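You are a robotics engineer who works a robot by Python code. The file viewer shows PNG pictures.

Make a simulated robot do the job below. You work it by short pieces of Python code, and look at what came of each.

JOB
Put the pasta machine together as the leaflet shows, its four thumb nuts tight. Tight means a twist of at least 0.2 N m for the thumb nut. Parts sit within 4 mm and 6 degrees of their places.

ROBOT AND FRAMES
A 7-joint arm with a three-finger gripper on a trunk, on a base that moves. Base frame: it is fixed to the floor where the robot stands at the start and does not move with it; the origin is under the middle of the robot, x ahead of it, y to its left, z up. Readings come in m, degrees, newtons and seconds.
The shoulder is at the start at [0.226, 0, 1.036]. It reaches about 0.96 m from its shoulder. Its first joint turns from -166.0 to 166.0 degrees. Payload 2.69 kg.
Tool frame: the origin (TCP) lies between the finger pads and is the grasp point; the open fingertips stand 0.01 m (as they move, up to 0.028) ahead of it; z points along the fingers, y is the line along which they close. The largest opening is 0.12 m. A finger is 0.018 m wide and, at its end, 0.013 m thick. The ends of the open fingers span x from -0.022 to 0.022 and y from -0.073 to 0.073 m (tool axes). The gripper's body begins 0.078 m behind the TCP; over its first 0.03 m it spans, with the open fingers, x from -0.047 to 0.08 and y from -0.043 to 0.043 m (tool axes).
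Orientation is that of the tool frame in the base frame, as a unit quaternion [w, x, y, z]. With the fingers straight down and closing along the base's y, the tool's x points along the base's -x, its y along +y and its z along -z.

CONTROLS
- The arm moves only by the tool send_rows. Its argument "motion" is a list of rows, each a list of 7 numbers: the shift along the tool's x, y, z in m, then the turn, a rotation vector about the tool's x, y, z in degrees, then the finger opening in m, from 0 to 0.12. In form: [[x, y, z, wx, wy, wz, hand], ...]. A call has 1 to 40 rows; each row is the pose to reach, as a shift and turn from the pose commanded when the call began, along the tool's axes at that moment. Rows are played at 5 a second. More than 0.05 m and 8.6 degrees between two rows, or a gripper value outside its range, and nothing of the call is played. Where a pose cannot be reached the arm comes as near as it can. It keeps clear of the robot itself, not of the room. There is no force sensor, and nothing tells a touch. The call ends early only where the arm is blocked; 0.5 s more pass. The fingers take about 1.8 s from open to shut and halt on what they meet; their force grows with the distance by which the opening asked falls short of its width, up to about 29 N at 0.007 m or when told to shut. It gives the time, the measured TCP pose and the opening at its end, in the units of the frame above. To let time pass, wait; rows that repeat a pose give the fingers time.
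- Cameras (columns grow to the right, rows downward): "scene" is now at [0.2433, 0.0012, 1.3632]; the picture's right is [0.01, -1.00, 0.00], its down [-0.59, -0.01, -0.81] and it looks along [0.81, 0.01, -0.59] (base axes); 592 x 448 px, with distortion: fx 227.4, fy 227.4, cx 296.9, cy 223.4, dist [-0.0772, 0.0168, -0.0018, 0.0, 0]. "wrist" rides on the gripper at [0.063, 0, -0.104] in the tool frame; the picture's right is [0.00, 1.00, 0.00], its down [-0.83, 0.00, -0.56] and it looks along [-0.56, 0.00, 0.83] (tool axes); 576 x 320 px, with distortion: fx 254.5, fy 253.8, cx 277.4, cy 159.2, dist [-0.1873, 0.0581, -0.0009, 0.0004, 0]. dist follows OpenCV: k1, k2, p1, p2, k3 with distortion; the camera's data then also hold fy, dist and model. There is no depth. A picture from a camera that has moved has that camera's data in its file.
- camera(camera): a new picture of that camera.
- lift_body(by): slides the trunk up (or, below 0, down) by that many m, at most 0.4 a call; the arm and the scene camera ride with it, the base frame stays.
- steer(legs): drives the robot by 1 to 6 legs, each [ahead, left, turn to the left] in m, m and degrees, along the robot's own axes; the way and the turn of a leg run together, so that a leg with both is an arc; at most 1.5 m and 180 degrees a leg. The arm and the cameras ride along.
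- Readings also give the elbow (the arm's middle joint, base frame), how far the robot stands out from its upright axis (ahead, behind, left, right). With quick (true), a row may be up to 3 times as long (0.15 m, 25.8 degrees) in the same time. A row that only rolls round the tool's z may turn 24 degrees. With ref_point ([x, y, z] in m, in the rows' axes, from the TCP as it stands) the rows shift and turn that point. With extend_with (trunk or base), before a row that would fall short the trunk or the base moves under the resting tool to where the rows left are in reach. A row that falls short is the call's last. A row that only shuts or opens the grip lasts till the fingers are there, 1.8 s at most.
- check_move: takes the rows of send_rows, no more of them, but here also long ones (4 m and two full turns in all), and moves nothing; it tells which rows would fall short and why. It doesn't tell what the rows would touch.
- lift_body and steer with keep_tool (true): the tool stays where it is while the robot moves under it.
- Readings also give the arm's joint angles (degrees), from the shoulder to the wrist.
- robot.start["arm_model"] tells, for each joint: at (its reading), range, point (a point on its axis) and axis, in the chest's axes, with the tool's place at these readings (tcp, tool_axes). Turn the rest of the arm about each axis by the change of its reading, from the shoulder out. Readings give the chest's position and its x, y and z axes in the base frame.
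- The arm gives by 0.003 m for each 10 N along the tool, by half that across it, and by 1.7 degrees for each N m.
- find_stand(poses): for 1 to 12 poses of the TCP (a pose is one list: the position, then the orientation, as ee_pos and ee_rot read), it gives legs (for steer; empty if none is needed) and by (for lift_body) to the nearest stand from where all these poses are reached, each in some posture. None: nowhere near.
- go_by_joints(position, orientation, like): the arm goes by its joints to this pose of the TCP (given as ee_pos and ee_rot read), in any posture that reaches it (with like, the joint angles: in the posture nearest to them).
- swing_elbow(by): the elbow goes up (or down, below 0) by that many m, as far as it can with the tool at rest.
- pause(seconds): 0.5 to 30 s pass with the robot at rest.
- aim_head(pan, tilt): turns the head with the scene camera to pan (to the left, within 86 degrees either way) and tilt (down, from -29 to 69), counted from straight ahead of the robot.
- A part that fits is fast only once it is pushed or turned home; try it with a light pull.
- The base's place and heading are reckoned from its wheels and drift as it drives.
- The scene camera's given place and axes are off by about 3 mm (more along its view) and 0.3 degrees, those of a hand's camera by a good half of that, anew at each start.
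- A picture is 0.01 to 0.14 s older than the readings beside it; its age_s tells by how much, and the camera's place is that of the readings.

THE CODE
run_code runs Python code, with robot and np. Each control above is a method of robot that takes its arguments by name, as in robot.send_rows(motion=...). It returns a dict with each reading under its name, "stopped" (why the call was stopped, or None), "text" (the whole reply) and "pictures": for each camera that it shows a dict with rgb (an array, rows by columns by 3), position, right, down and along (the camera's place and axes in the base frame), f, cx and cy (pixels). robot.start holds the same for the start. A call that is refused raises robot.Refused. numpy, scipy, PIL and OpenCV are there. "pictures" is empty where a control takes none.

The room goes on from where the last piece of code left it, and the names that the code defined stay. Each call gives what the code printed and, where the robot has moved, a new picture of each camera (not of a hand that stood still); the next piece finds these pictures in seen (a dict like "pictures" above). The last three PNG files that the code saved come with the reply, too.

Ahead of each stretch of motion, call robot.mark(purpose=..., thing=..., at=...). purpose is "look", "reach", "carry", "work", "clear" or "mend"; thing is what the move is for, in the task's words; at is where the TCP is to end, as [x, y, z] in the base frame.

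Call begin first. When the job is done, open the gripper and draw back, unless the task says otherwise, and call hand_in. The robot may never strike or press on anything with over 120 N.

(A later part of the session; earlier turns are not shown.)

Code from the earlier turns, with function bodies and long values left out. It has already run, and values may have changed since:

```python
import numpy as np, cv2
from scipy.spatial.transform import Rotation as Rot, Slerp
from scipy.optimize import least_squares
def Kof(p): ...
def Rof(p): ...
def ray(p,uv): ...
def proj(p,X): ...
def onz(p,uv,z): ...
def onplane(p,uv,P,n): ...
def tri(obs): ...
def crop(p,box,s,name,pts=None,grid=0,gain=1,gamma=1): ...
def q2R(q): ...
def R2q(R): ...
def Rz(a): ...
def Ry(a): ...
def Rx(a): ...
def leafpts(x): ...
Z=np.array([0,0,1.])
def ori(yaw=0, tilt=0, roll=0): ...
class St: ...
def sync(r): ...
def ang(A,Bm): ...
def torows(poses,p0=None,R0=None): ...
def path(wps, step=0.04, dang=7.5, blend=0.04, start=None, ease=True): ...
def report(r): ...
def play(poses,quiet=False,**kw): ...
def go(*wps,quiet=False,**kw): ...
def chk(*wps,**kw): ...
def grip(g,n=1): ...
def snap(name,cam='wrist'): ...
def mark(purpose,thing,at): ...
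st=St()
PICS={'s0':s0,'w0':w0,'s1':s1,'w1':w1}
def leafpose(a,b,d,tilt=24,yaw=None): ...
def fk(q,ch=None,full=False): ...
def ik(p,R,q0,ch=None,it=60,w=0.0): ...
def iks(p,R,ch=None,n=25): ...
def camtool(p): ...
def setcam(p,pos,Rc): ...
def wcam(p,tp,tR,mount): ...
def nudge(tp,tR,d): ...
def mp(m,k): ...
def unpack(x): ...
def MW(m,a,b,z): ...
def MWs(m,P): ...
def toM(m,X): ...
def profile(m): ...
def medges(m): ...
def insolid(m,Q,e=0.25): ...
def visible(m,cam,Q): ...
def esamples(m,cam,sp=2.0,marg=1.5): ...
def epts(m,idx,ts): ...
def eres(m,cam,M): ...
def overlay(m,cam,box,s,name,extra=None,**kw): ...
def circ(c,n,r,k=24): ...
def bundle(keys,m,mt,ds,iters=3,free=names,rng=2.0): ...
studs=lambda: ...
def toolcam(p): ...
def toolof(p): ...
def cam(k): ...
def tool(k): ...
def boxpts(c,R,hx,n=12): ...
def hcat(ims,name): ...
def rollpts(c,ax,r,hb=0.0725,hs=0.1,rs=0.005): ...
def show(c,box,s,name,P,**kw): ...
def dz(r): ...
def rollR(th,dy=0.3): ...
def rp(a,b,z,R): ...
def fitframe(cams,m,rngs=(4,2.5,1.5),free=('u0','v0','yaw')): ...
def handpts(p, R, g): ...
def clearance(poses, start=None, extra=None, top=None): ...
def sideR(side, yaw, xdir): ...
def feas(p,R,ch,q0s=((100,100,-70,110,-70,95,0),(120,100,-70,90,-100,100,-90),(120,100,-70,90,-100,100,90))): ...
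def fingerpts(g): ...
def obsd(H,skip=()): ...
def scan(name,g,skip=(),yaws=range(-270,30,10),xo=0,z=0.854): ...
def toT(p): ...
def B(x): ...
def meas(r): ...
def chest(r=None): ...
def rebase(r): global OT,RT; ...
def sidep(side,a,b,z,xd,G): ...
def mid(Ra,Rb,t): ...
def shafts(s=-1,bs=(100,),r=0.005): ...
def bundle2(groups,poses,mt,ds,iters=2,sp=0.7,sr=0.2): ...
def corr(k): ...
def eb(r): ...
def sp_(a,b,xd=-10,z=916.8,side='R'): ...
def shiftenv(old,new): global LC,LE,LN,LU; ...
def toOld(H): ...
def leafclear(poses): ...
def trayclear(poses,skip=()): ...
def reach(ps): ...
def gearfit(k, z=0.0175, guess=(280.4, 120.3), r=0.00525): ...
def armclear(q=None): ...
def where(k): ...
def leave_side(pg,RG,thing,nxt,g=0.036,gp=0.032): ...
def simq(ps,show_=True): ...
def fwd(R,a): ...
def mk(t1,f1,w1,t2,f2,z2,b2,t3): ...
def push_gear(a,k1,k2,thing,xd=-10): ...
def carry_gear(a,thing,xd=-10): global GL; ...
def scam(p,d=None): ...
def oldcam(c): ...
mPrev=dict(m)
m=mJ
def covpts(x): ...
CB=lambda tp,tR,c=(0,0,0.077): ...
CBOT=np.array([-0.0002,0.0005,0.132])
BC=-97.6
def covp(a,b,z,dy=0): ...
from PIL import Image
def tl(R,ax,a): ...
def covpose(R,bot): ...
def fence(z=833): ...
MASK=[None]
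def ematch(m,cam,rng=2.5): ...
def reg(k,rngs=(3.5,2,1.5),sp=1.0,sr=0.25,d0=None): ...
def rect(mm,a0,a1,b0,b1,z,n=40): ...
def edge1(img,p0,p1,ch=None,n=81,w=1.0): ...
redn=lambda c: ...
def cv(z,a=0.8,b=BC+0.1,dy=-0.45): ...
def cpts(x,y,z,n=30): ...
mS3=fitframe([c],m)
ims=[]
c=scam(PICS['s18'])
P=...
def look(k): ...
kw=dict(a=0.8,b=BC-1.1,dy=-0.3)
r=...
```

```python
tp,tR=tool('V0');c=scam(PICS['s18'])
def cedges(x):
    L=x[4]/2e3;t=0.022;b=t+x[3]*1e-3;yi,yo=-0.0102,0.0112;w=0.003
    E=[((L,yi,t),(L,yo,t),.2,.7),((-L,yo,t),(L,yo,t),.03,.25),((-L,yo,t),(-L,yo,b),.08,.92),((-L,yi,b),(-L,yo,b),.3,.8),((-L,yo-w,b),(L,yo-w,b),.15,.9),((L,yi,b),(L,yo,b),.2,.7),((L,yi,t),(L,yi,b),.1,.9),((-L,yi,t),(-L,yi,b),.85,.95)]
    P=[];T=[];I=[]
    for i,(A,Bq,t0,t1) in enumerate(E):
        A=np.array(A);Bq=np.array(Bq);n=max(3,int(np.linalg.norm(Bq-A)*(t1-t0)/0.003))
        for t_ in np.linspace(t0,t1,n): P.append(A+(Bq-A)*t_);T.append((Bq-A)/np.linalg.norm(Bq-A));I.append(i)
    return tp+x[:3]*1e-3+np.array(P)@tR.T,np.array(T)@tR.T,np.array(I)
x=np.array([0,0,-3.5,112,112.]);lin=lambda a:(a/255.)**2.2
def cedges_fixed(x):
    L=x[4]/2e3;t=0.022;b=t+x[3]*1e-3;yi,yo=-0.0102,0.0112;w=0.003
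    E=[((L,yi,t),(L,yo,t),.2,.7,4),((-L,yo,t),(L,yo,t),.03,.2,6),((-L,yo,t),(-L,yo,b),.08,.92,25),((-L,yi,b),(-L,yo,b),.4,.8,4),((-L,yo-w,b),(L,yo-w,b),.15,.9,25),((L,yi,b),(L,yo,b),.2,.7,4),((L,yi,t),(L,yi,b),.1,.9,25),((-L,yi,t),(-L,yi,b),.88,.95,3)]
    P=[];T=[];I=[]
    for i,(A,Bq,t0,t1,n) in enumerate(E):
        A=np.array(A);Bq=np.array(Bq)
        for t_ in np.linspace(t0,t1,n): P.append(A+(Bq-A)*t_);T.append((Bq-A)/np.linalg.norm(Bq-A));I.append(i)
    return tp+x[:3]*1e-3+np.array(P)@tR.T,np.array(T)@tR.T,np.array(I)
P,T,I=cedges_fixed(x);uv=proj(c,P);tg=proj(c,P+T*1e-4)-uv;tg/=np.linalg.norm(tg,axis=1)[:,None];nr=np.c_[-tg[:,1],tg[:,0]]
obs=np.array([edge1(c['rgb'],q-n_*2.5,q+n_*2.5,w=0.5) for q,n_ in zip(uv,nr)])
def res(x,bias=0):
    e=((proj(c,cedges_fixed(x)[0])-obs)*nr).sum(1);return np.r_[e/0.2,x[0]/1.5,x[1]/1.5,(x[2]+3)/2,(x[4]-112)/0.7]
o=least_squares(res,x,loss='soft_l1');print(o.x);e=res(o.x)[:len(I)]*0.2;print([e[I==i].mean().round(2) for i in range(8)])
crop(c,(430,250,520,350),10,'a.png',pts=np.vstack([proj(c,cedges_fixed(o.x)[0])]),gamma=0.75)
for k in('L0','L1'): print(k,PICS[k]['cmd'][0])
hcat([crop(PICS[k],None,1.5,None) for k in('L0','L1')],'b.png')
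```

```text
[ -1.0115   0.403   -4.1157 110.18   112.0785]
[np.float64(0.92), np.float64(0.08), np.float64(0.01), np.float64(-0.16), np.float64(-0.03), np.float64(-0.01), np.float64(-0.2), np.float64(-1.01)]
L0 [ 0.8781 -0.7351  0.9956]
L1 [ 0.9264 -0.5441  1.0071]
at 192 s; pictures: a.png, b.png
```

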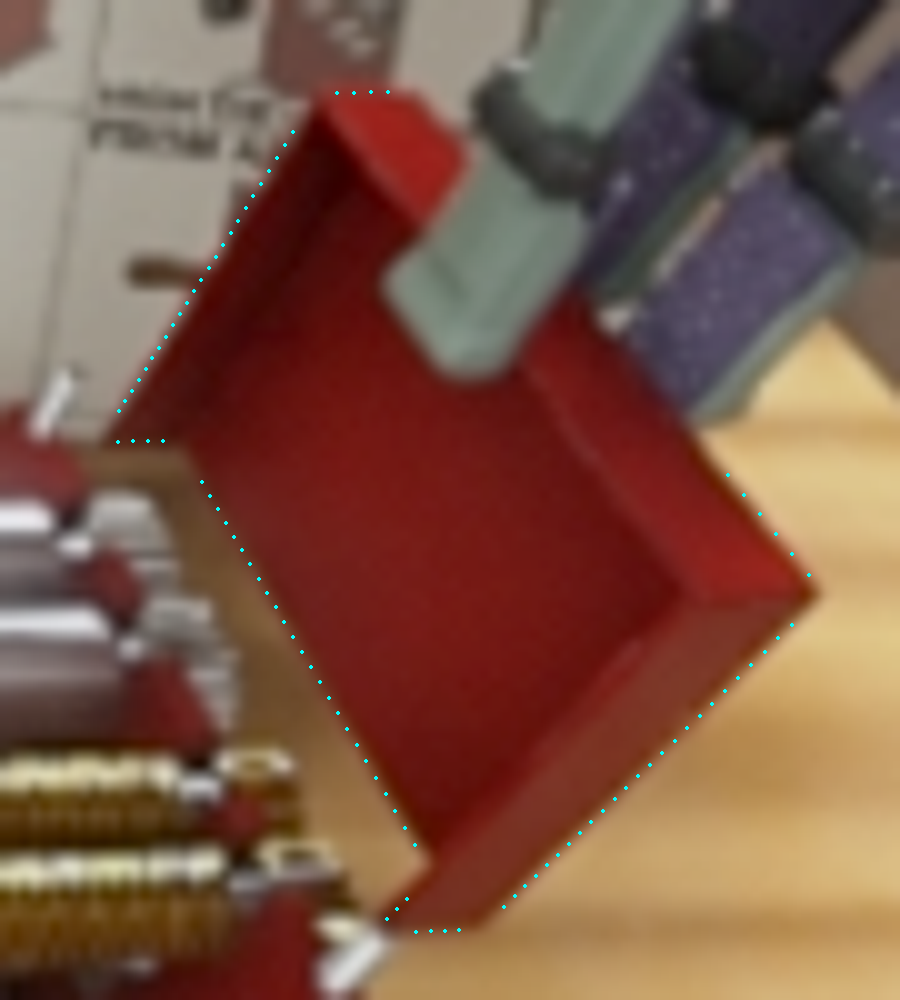

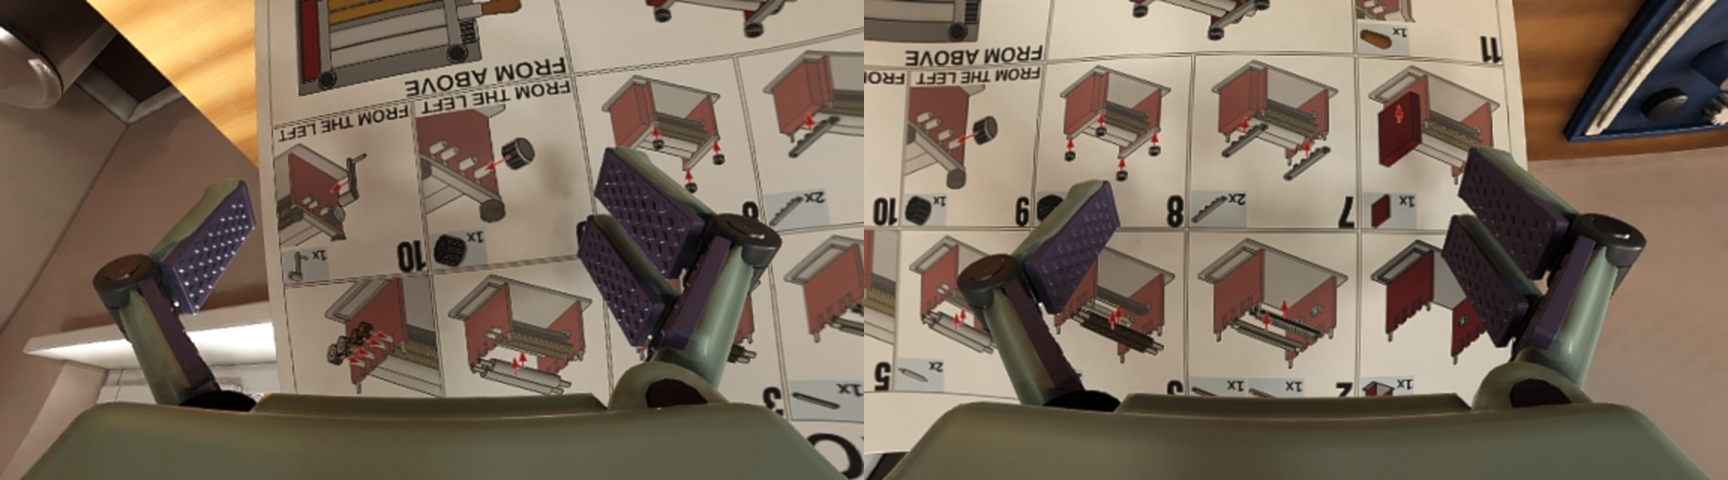

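```python
c=cam('V5');I=c['rgb']
overlay(m,c,(225,0,275,110),9,'t.png',gamma=0.7);i1=Image.open('t.png').copy()
overlay(m,c,(225,110,275,220),9,'t.png',gamma=0.7,extra=np.vstack([circ(MW(m,s_*63.15,-78.7,z),Z,0.003) for s_ in(1,-1) for z in(932.8,951.1)]));i2=Image.open('t.png').copy()
hcat([i1,crop(c,(225,0,275,110),9,None,gamma=0.7),i2,crop(c,(225,110,275,220),9,None,gamma=0.7)],'a.png')
for k in('V1','V2','V4','V5'):
    c=cam(k);I=c['rgb'];o=[]
    for row in(20,28,66,74,188,192):
        p_=[q for q in proj(c,MWs(m,[(a,-74.75,932.8) for a in np.linspace(-72,72,600)]))];q=min(p_,key=lambda q:abs(q[1]-row))
        e=edge1(I,q-[2.5,0],q+[2.5,0],ch=redn);o.append(toM(m,onz(c,e,0.9328))[:2])
    print(k,np.array(o).round(2).tolist())
crop(PICS['V5'],(255,0,305,22),28,'b.png',gamma=0.6,grid=5)
c=cam('H2');print([toM(mPrev,onz(c,uv,0.833)).round(1) for uv in[(432,55),(432,57.5),(432,60)]])
```

```text
V1 [[53.97, -74.62], [49.89, -74.52], [29.69, -74.47], [25.12, -74.4], [-58.06, -74.84], [-61.92, -73.68]]
V2 [[53.01, -74.56], [48.93, -74.49], [29.21, -74.51], [24.64, -74.4], [-56.37, -74.7], [-60.22, -74.61]]
V4 [[53.74, -74.46], [49.89, -74.36], [29.7, -74.34], [25.37, -74.12], [-57.1, -74.75], [-60.95, -74.1]]
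V5 [[55.42, -74.43], [51.57, -74.56], [31.62, -74.44], [27.05, -74.33], [-54.93, -74.8], [-58.78, -74.8]]
[array([ 60.5, -96.9, 833. ]), array([ 59.3, -97.2, 833. ]), array([ 58. , -97.4, 833. ])]
at 192 s; pictures: t.png, a.png, b.png
```

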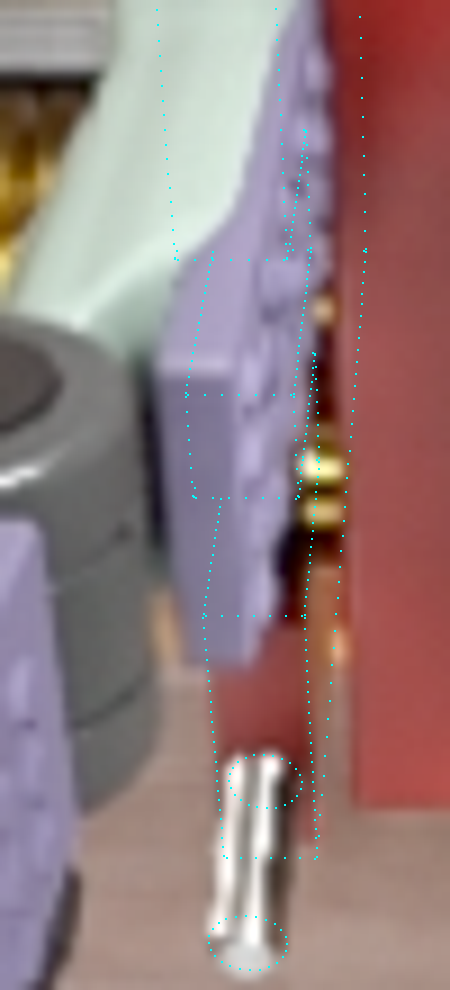

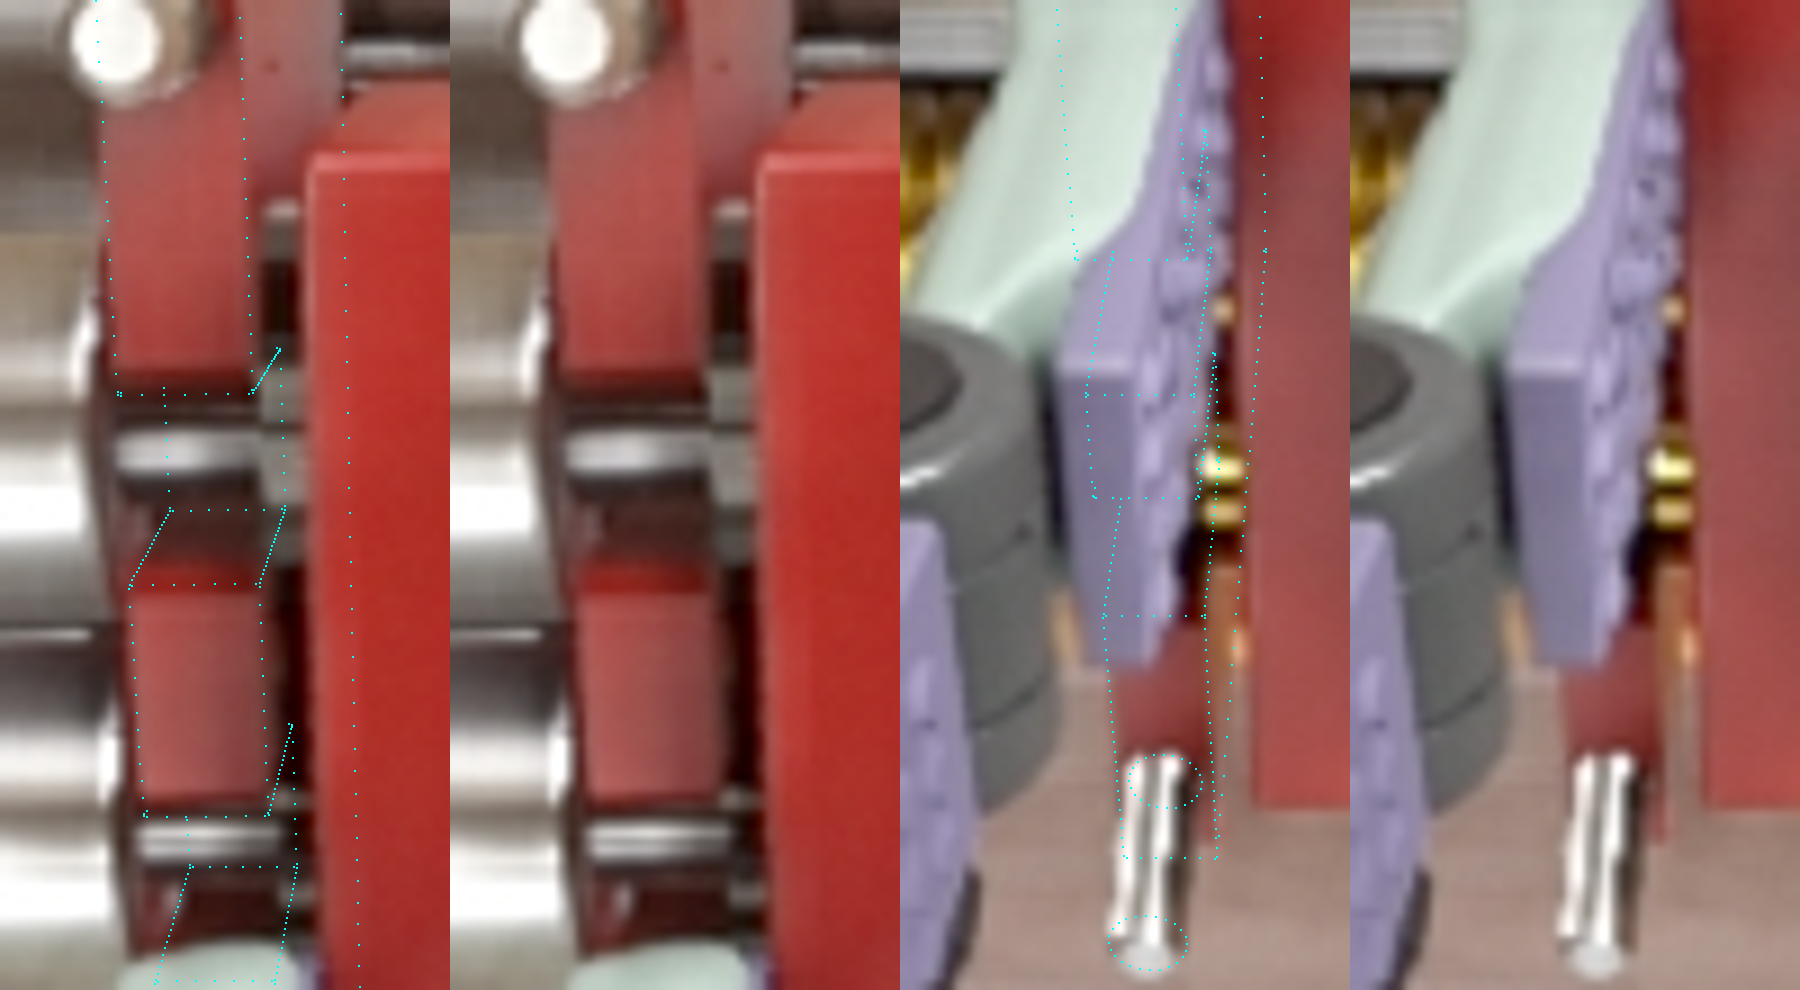

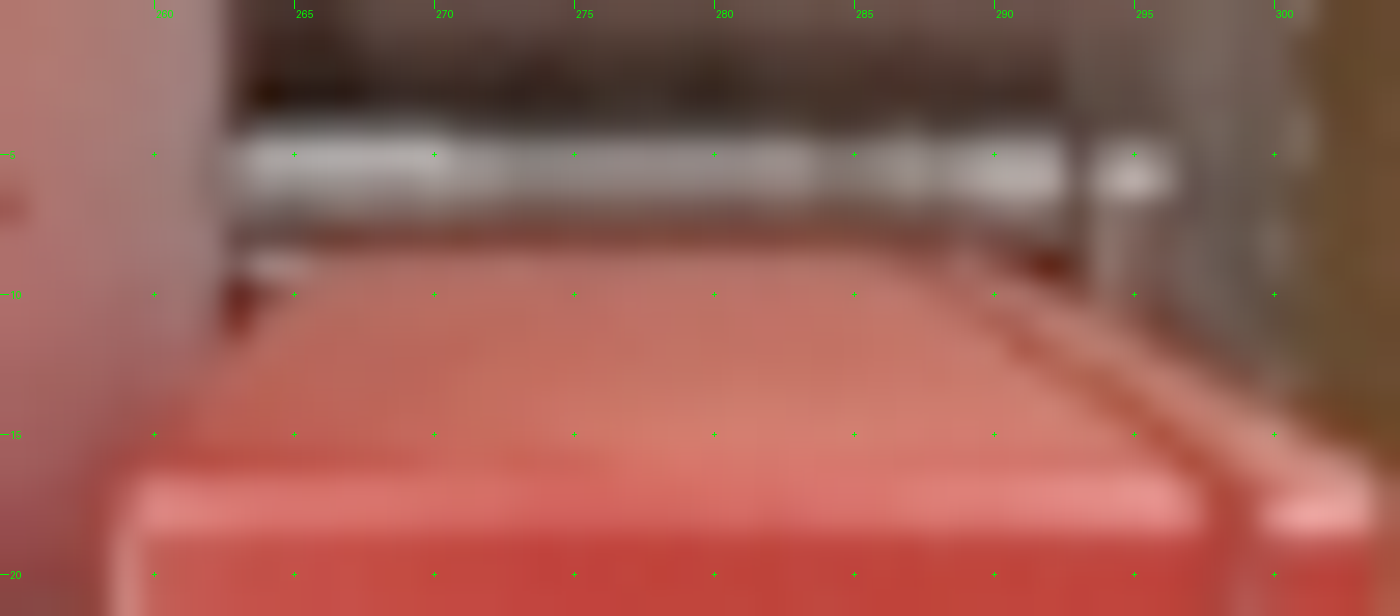

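```python
kw=dict(a=0.5,b=BC-2.0,dy=-0.02)
r=play([(*cv(836.5,a=0.7,b=BC-1.3,dy=-0.2),0),(*cv(836.3,**kw),0)])
look('V6')
im=Image.new('RGB',(1400,1232));[im.paste(crop(PICS[k],(255,0,305,22),28,None,gamma=0.6,grid=5),(0,616*i)) for i,k in enumerate(('V2','V6'))];im.save('a.png')
```

```text
t 192.3 stop None p [ 0.6865 -0.6372  0.9703] err mm [ 0.2 -0.9  2. ] rot [ 0.02  0.11 -0.04] g 0.0215 q [109.9, 103.8, -71.6, 113.1, -69.8, 101.0, 7.8] trunk 0.008
reg V6 [-0.29  1.28  0.4  -0.05  0.08 -0.31] 113 mad 0.21 ee-cmd [ 0.2 -0.9  2. ]
[  0.3089 -98.333  836.7055]
top centre b -98.30 yaw -0.16
at 192 s; pictures: scene, wrist, a.png
```

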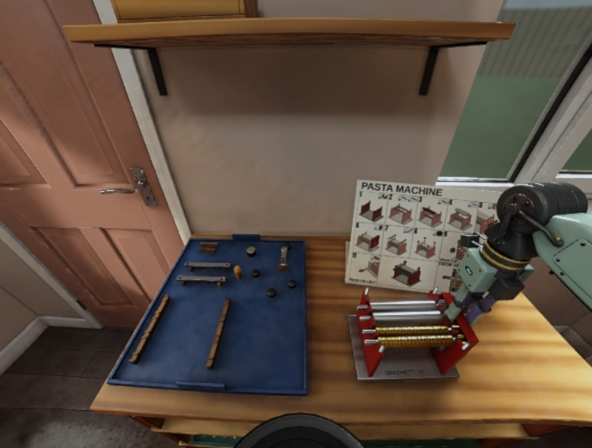

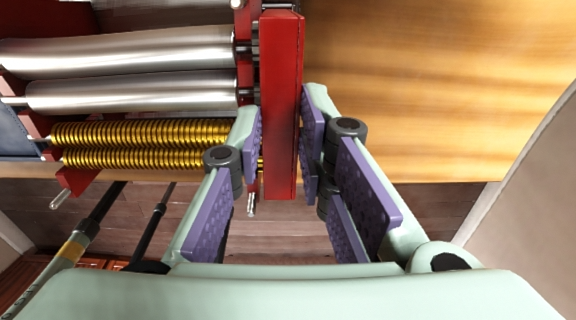

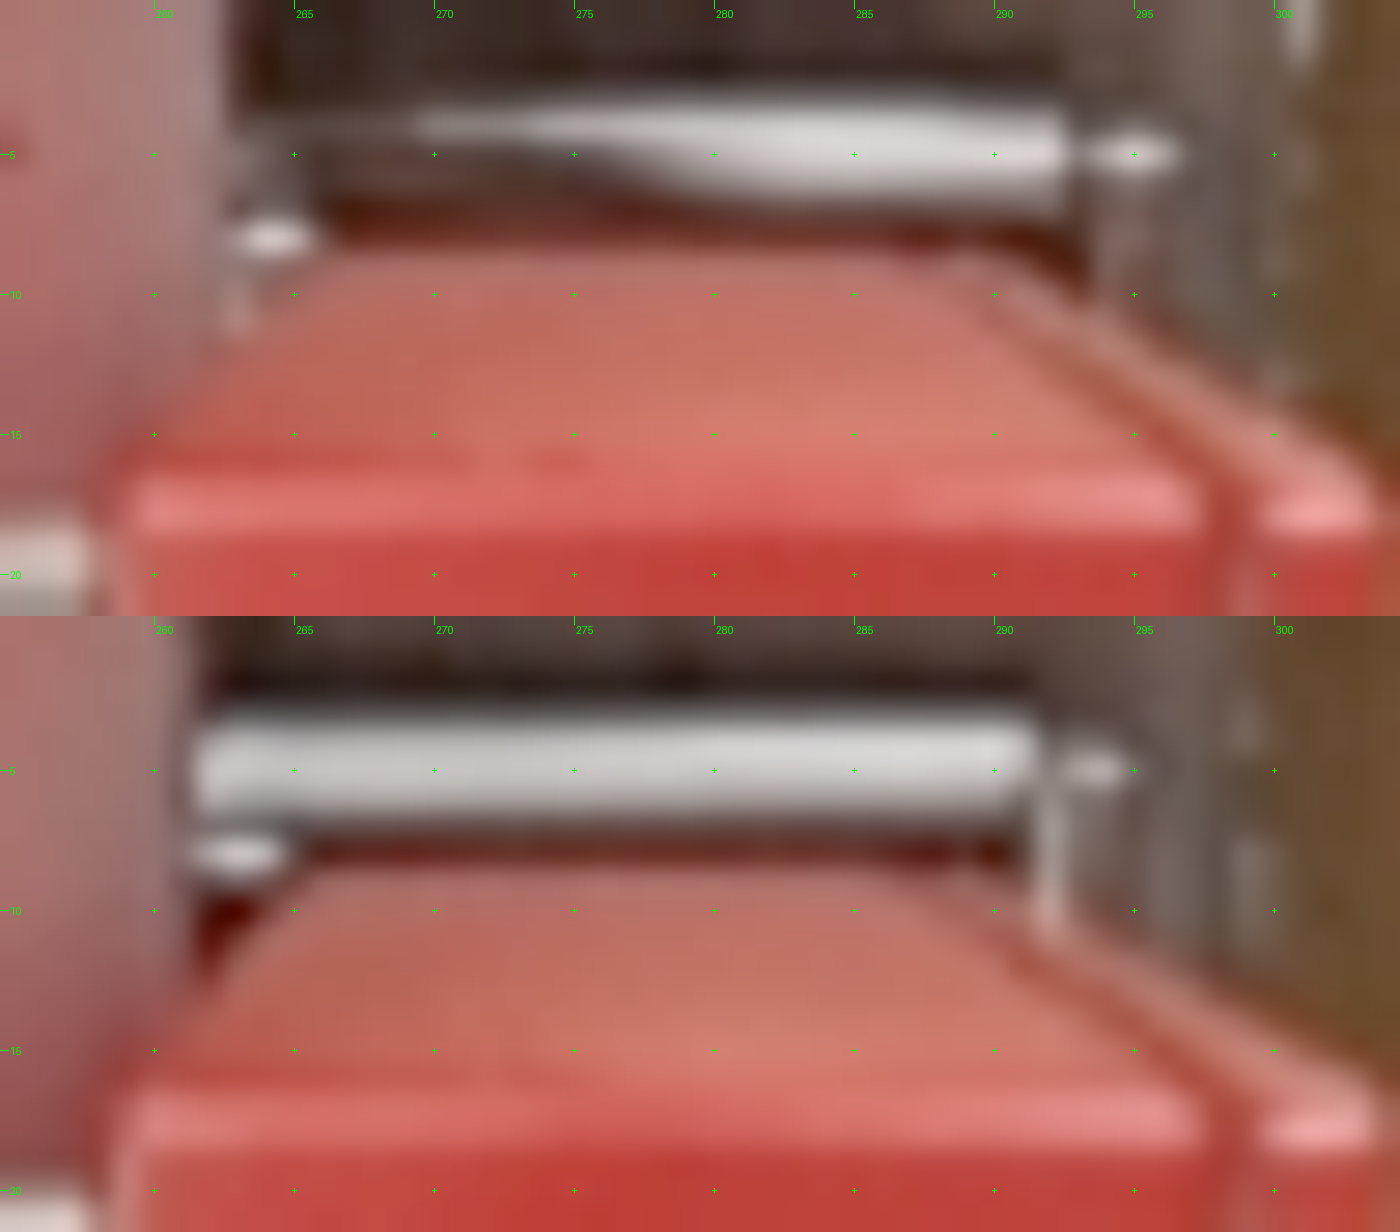

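```python
kw=dict(a=0.5,b=BC-2.0,dy=0.3)
r=play([(*cv(836.0,**kw),0),(*cv(834.3,**kw),0),(*cv(832.8,**kw),0)])
if dz(r)<2.9: r=play([(*cv(831,**kw),0),(*cv(829.8,**kw),0)])
look('V7')
im=Image.new('RGB',(1400,1232));[im.paste(crop(PICS[k],(255,0,305,22),28,None,gamma=0.6,grid=5),(0,616*i)) for i,k in enumerate(('V6','V7'))];im.save('a.png')
```

```text
t 193.1 stop None p [ 0.6853 -0.6359  0.9698] err mm [-1.   0.4  5. ] rot [-0.02 -0.11 -0.02] g 0.0215 q [110.1, 103.5, -71.6, 113.3, -70.0, 100.8, 7.2] trunk 0.008
reg V7 [-0.75  1.04  3.25 -0.04 -0.02 -0.14] 106 mad 0.18 ee-cmd [-1.   0.4  5. ]
[  0.0895 -98.5702 836.0497]
top centre b -98.58 yaw 0.38
at 193 s; pictures: scene, wrist, a.png
```

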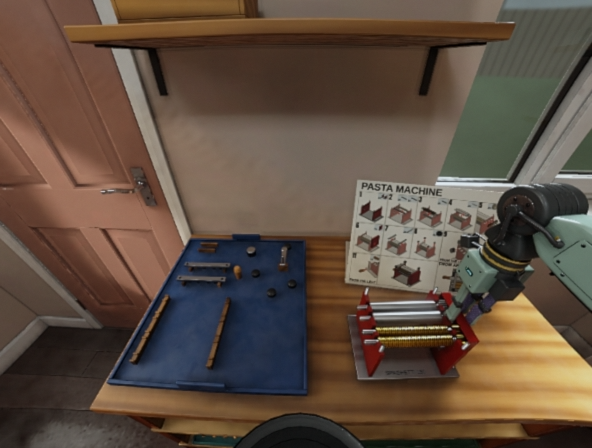

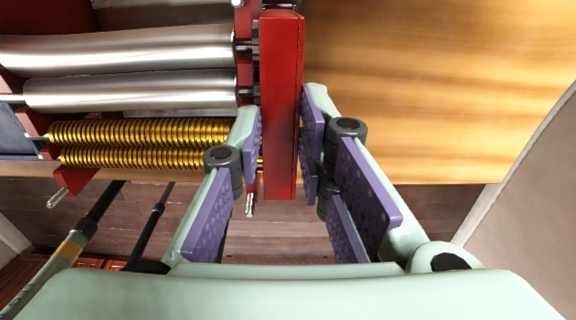

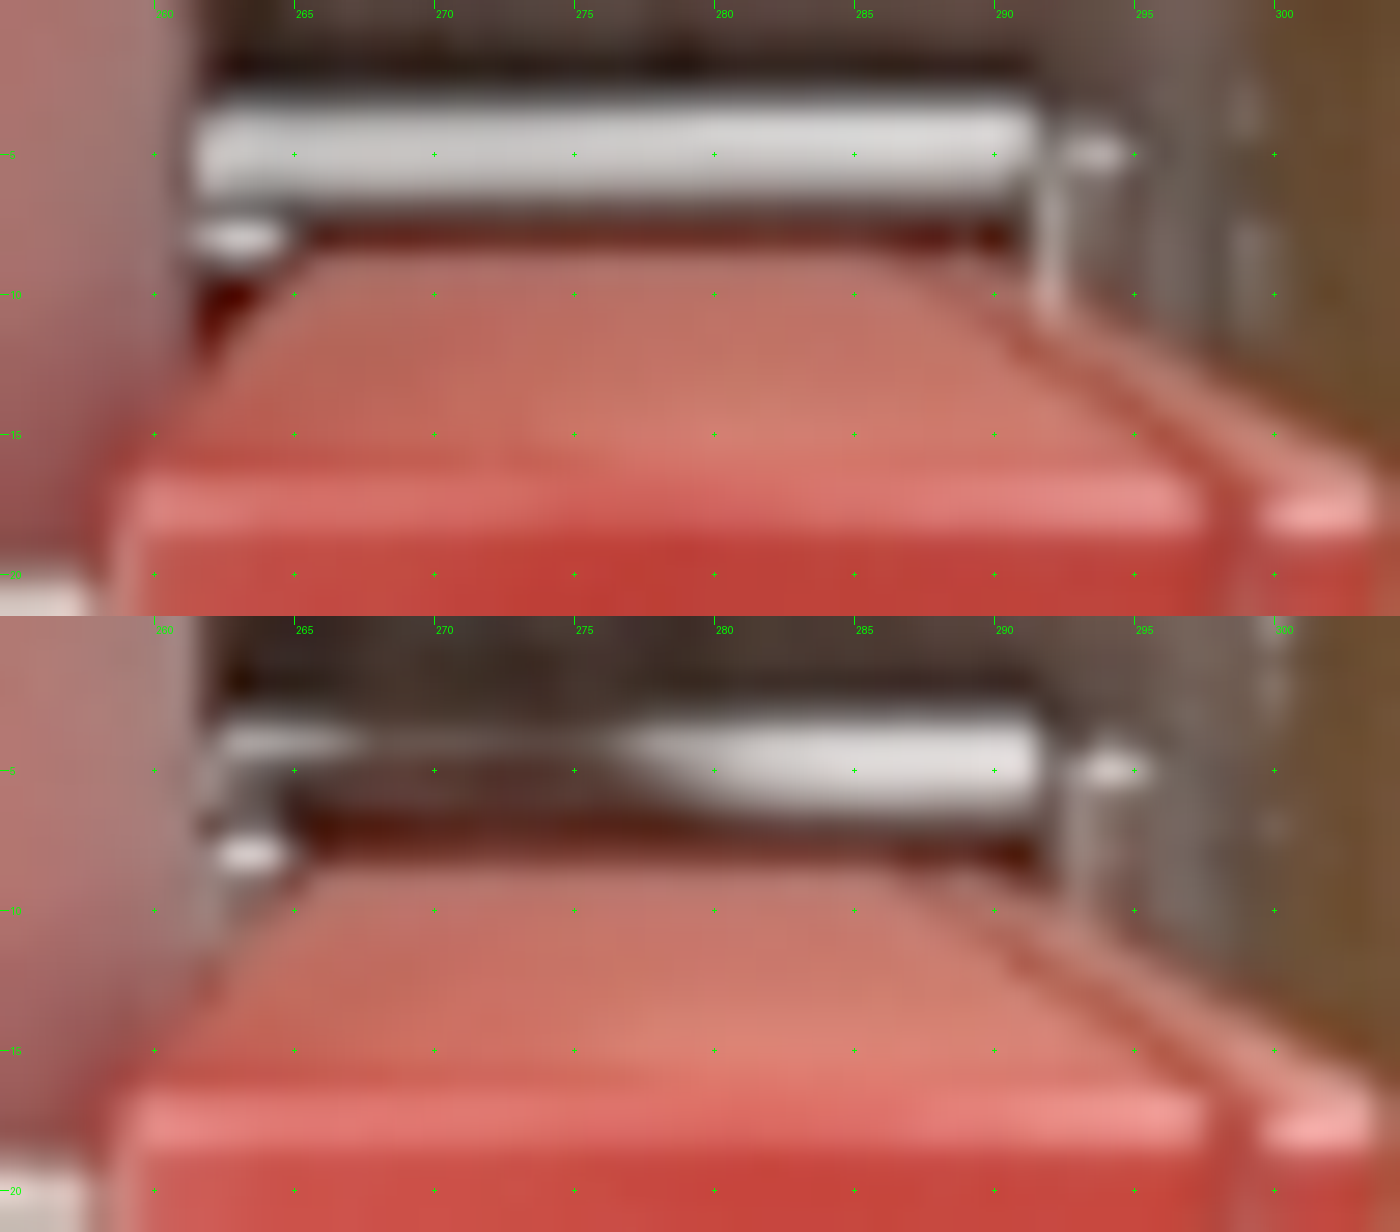

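```python
mark('work','gear cover',cv(829.6)[0])
kw=dict(a=0.6,b=BC-2.2,dy=0.2)
r=play([(*cv(z,**kw),0) for z in(831,829,827.5,826)])
look('V8')
im=Image.new('RGB',(1400,1232));[im.paste(crop(PICS[k],(255,0,305,22),28,None,gamma=0.6,grid=5),(0,616*i)) for i,k in enumerate(('V7','V8'))];im.save('a.png')
```

```text
t 194.2 stop None p [ 0.6847 -0.6369  0.9668] err mm [-1.7 -0.4  8.8] rot [-0.18 -0.31  0.19] g 0.0215 q [110.4, 103.2, -71.7, 113.6, -70.5, 100.6, 7.2] trunk 0.008
reg V8 [-3.02 -0.05  7.57 -0.05 -0.15 -0.21] 108 mad 0.22 ee-cmd [-1.7 -0.4  8.8]
[ -1.7785 -99.8718 833.5733]
top centre b -99.85 yaw 0.07
at 194 s; pictures: scene, wrist, a.png
```

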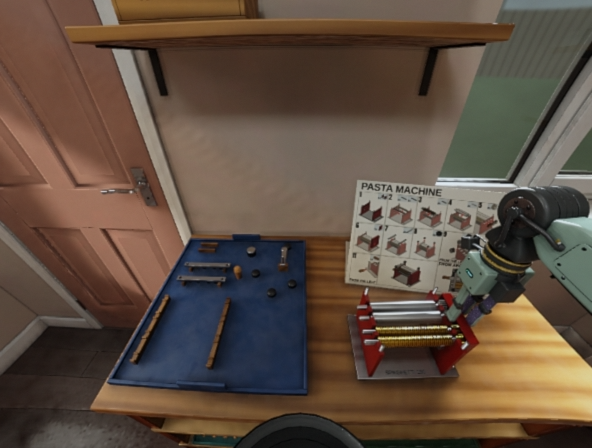

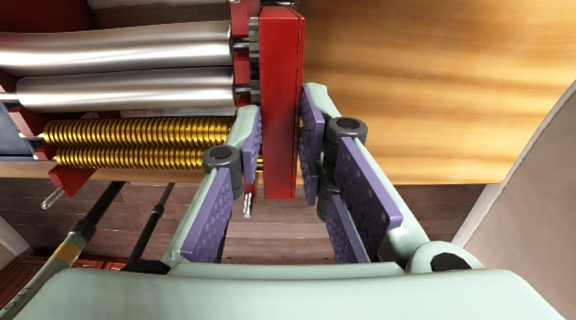

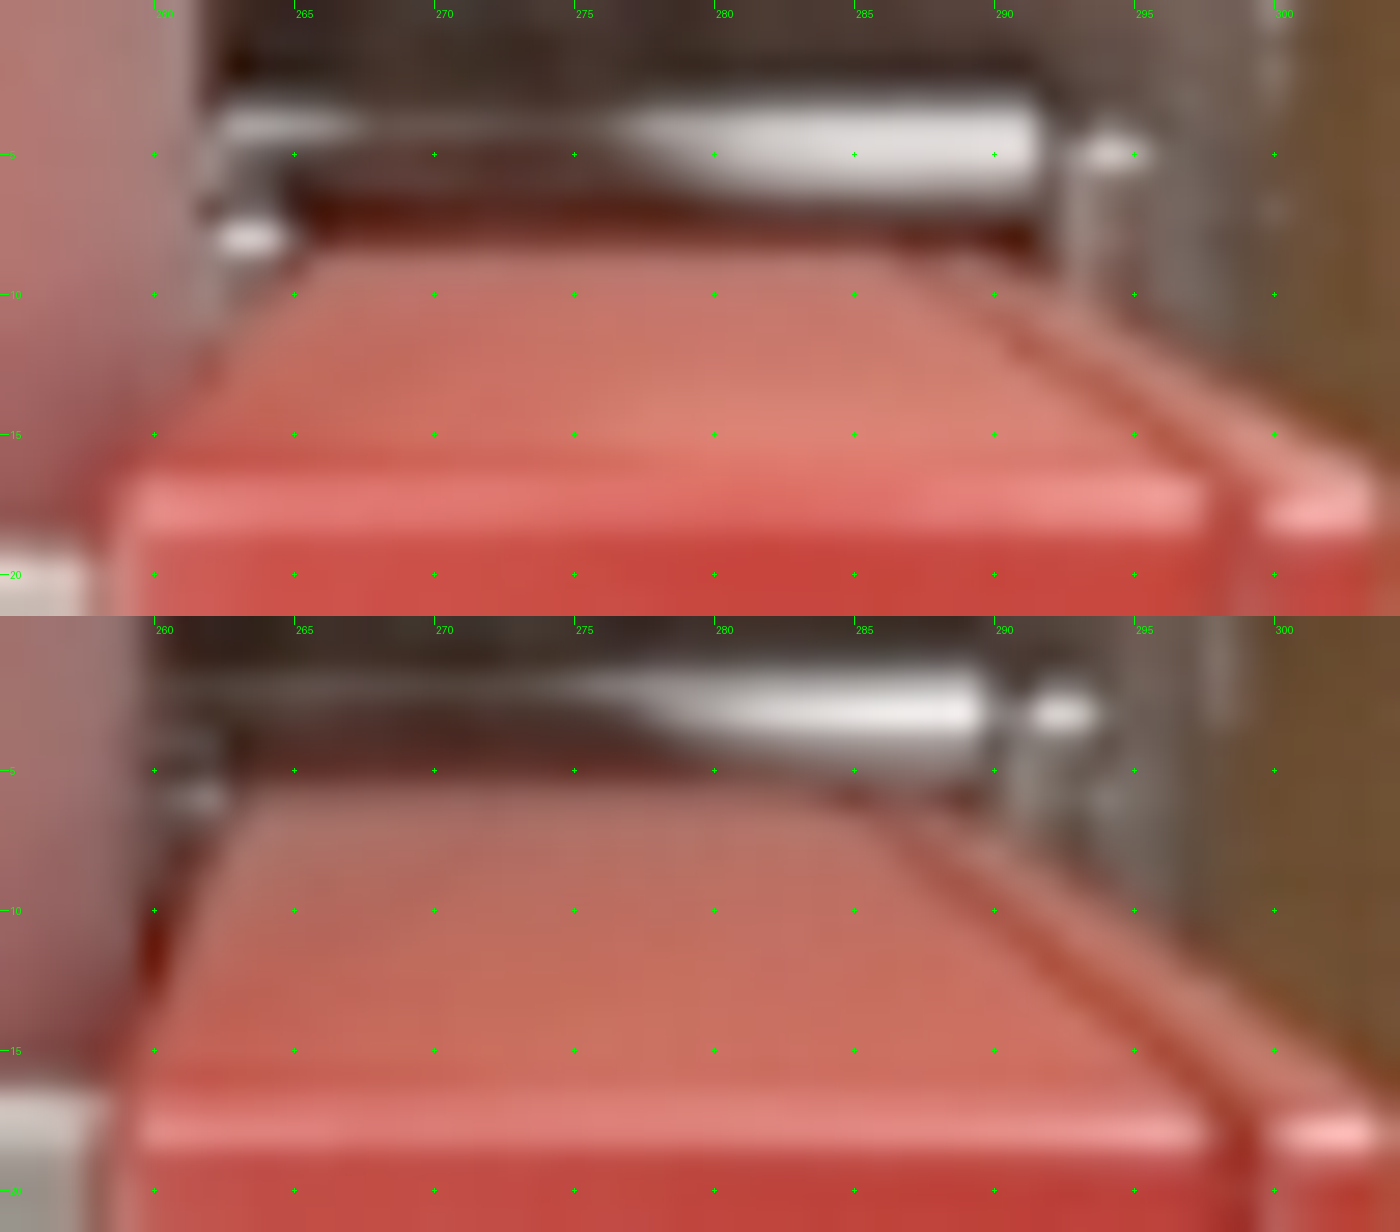

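```python
def covfit(k,x0=None,L=0.056,W=0.01075,H=0.111,show=False):
    c=cam(k);tp,tR=tool(k)
    E=[((-L,-W,0),(L,-W,0),.02,.25,8),((-L,-W,0),(L,-W,0),.62,.97,14),((-L,W,0),(L,W,0),.02,.15,5),((-L,W,0),(L,W,0),.76,.97,12),((-L,-W,0),(-L,W,0),.2,.8,8),((L,-W,H),(L,W,H),.2,.7,8),((L,W,0),(L,W,H),.08,.5,6)]
    P=[];T=[];I=[]
    for i,(A,Bq,t0,t1,n) in enumerate(E):
        A=np.array(A,float);Bq=np.array(Bq,float)
        for t_ in np.linspace(t0,t1,n): P.append(A+(Bq-A)*t_);T.append((Bq-A)/np.linalg.norm(Bq-A));I.append(i)
    P=np.array(P);T=np.array(T);I=np.array(I)
    Wd=lambda x,Q: tp+(np.array([0,0.0005,0.0228])+x[:3]*1e-3+Q@Rot.from_rotvec(np.radians(x[3:])).as_matrix().T)@tR.T
    x=np.zeros(6) if x0 is None else np.array(x0,float)
    for it in range(2):
        uv=proj(c,Wd(x,P));tg=proj(c,Wd(x,P+T*1e-4))-uv;tg/=np.linalg.norm(tg,axis=1)[:,None];nr=np.c_[-tg[:,1],tg[:,0]]
        cen=proj(c,Wd(x,np.array([[0.03,0,0]])))[0];nr*=np.sign(((cen-uv)*nr).sum(1))[:,None]
        obs=np.array([edge1(c['rgb'],q-n_*2,q+n_*2,w=0.5,ch=lambda c_:c_[:,0]-0.8*c_[:,1]) for q,n_ in zip(uv,nr)])
        f=lambda x:np.r_[((proj(c,Wd(x,P))-obs)*nr).sum(1)/0.2,x[:3]/3,x[3:]/3]
        x=least_squares(f,x,loss='soft_l1').x
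    Cn=toM(m,Wd(x,np.array([[L,0,0],[-L,0,0],[L,0,H],[-L,0,H]])))
    print(k,x.round(2),'top rear',Cn[0].round(1),'front',Cn[1].round(1),'| bottom rear',Cn[2].round(1),'front',Cn[3].round(1))
    if show: crop(c,(240,0,320,210),5,'a.png',pts=obs)
    return x
for k in('V0','V1','V2','V3','V4','V5','V6','V7'): covfit(k)
covfit('V8',[0,0,0,1,1,0],show=True)
snap('s21','scene');hcat([crop(PICS[k],(430,285,485,385),9,None,gamma=0.7) for k in('s19','s20','s21')],'b.png')
```

```text
V0 [-0.54  0.36  0.3   0.44  0.23 -0.15] top rear [  55.7  -97.5 1050.6] front [ -56.3  -98.7 1050.2] | bottom rear [ 56.1 -96.5 939.6] front [-55.9 -97.7 939.2]
V1 [-0.38  0.32 -0.05  0.61  0.13 -0.26] top rear [ 56.1 -96.7 947.4] front [-55.9 -98.  947. ] | bottom rear [ 56.5 -95.5 836.4] front [-55.5 -96.8 836. ]
V2 [-0.48  0.44 -0.2   0.8   0.52 -0.36] top rear [ 54.8 -97.3 945.3] front [-57.2 -98.9 943.6] | bottom rear [ 56.5 -95.7 834.3] front [-55.5 -97.2 832.6]
V3 [-0.42  0.28 -0.25  1.04  0.49 -0.12] top rear [ 57.  -96.3 945.6] front [-54.9 -96.5 944.8] | bottom rear [ 57.9 -94.3 834.6] front [-54.1 -94.4 833.8]
V4 [-0.46  0.3  -0.2   0.9   0.52 -0.14] top rear [ 55.7 -97.2 946.4] front [-56.3 -97.3 945.5] | bottom rear [ 56.5 -95.5 835.4] front [-55.5 -95.6 834.5]
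V5 [-0.45  0.35 -0.18  0.78  0.49 -0.21] top rear [ 57.4 -97.3 945.6] front [-54.6 -97.8 945. ] | bottom rear [ 58.  -95.7 834.6] front [-54.  -96.2 834. ]
V6 [-0.45  0.32 -0.12  0.94  0.49 -0.15] top rear [ 56.2 -98.5 946.4] front [-55.8 -98.7 945.6] | bottom rear [ 57.  -96.7 835.4] front [-55.  -96.9 834.6]
V7 [-0.48  0.42 -0.07  0.91  0.52 -0.26] top rear [ 55.8 -98.2 945.8] front [-56.2 -99.6 944.8] | bottom rear [ 56.8 -96.5 834.9] front [-55.2 -97.9 833.8]
V8 [-0.54  0.43 -0.52  1.98  1.75 -0.24] top rear [ 53.6 -99.7 945.2] front [ -58.4 -100.7  941.4] | bottom rear [ 57.2 -96.  834.3] front [-54.7 -96.9 830.6]
at 194 s; pictures: a.png, b.png
```

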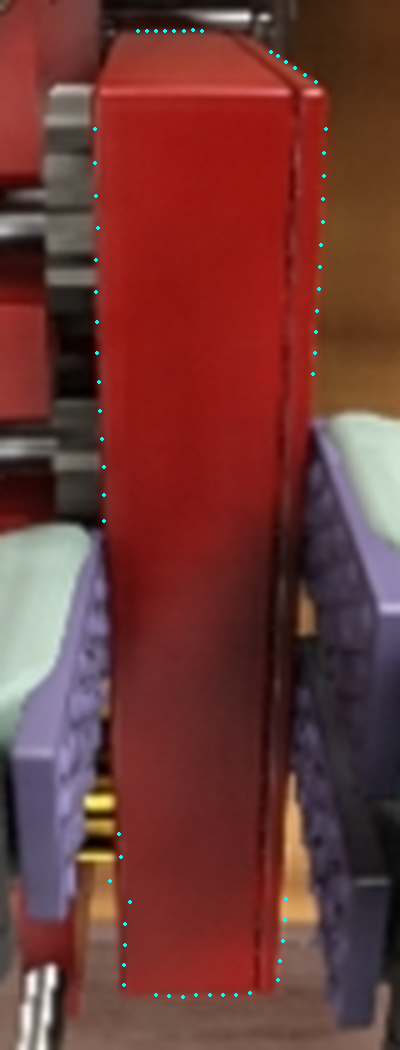

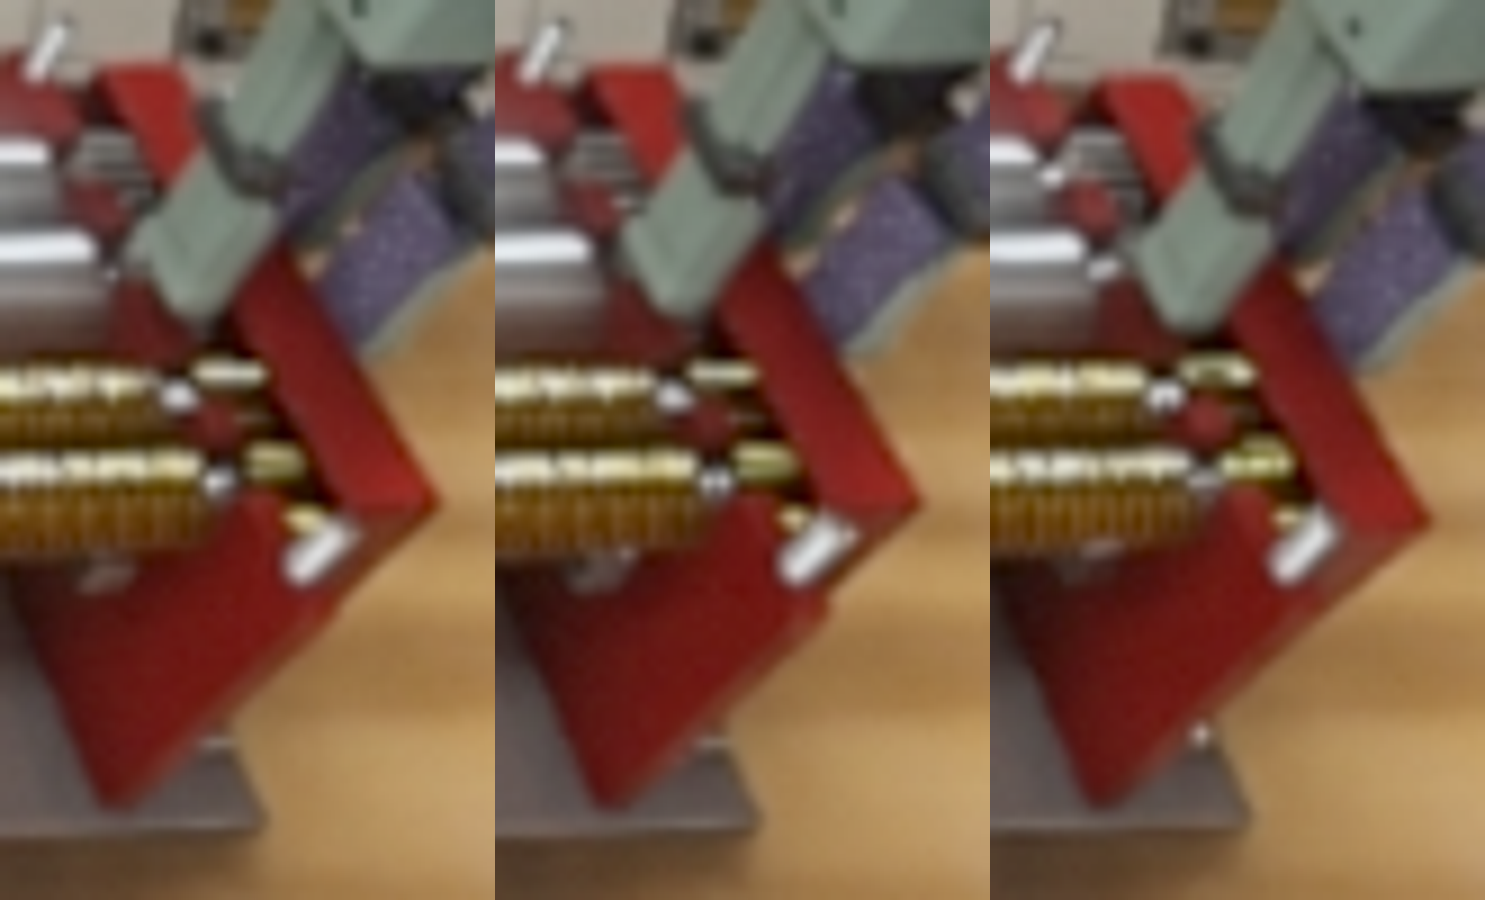

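```python
def covcmd(x,a,b,z,pitch=0,roll=0,yaw=0.3,off=(-0.4,1.1,0)):
    # cover bottom centre at (a,b,z); pitch>0: front lower
    Rc=Rz(m['yaw']+yaw)@Ry(-pitch)@Rx(roll)@ori(-180);Rx_=Rot.from_rotvec(np.radians(x[3:])).as_matrix()
    R=Rc@Rx_.T;top=MW(m,a,b,z)-Rc@[0,0,0.111]
    return top-R@(np.array([0,0.0005,0.0228])+x[:3]*1e-3)-np.array(off)*1e-3,R
x8=covfit('V8',[0,0,0,1,1,0])
p,R=covcmd(x8,0.4,-97.3,833.9,pitch=1.3,roll=1.0,yaw=0.35)
print((p-st.p)*1e3,np.degrees(Rot.from_matrix(R@st.R.T).as_rotvec()),(p-tool('V8')[0])*1e3)
mark('mend','gear cover',cv(829.6)[0])
r=play([(st.p*0.4+p*0.6,mid(st.R,R,0.5),0),(p,R,0)])
look('V9');x9=covfit('V9',x8)
im=Image.new('RGB',(1400,1232));[im.paste(crop(PICS[k],(255,0,305,22),28,None,gamma=0.6,grid=5),(0,616*i)) for i,k in enumerate(('V6','V9'))];im.save('a.png')
```

```text
V8 [-0.54  0.43 -0.52  1.98  1.75 -0.24] top rear [ 53.6 -99.7 945.2] front [ -58.4 -100.7  941.4] | bottom rear [ 57.2 -96.  834.3] front [-54.7 -96.9 830.6]
[-2.0824  0.1762  9.1077] [-0.9745  0.4518 -0.3891] [0.9359 0.2244 1.5347]
t 194.9 stop None p [ 0.6844 -0.6358  0.9686] err mm [0.1 0.5 1.5] rot [ 0.21 -0.17  0.58] g 0.0215 q [110.2, 103.9, -71.6, 113.7, -70.3, 100.9, 7.6] trunk 0.008
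reg V9 [-0.24  1.35  0.76  0.14 -0.09  0.12] 116 mad 0.24 ee-cmd [0.1 0.5 1.5]
[  -2.2681 -100.119   835.8962]
top centre b -98.59 yaw 0.02
V9 [-0.56  0.43 -0.48  1.9   1.76 -0.25] top rear [ 54.  -98.5 946.9] front [-57.9 -99.4 944.2] | bottom rear [ 56.7 -96.4 836. ] front [-55.2 -97.3 833.3]
at 195 s; pictures: scene, wrist, a.png
```

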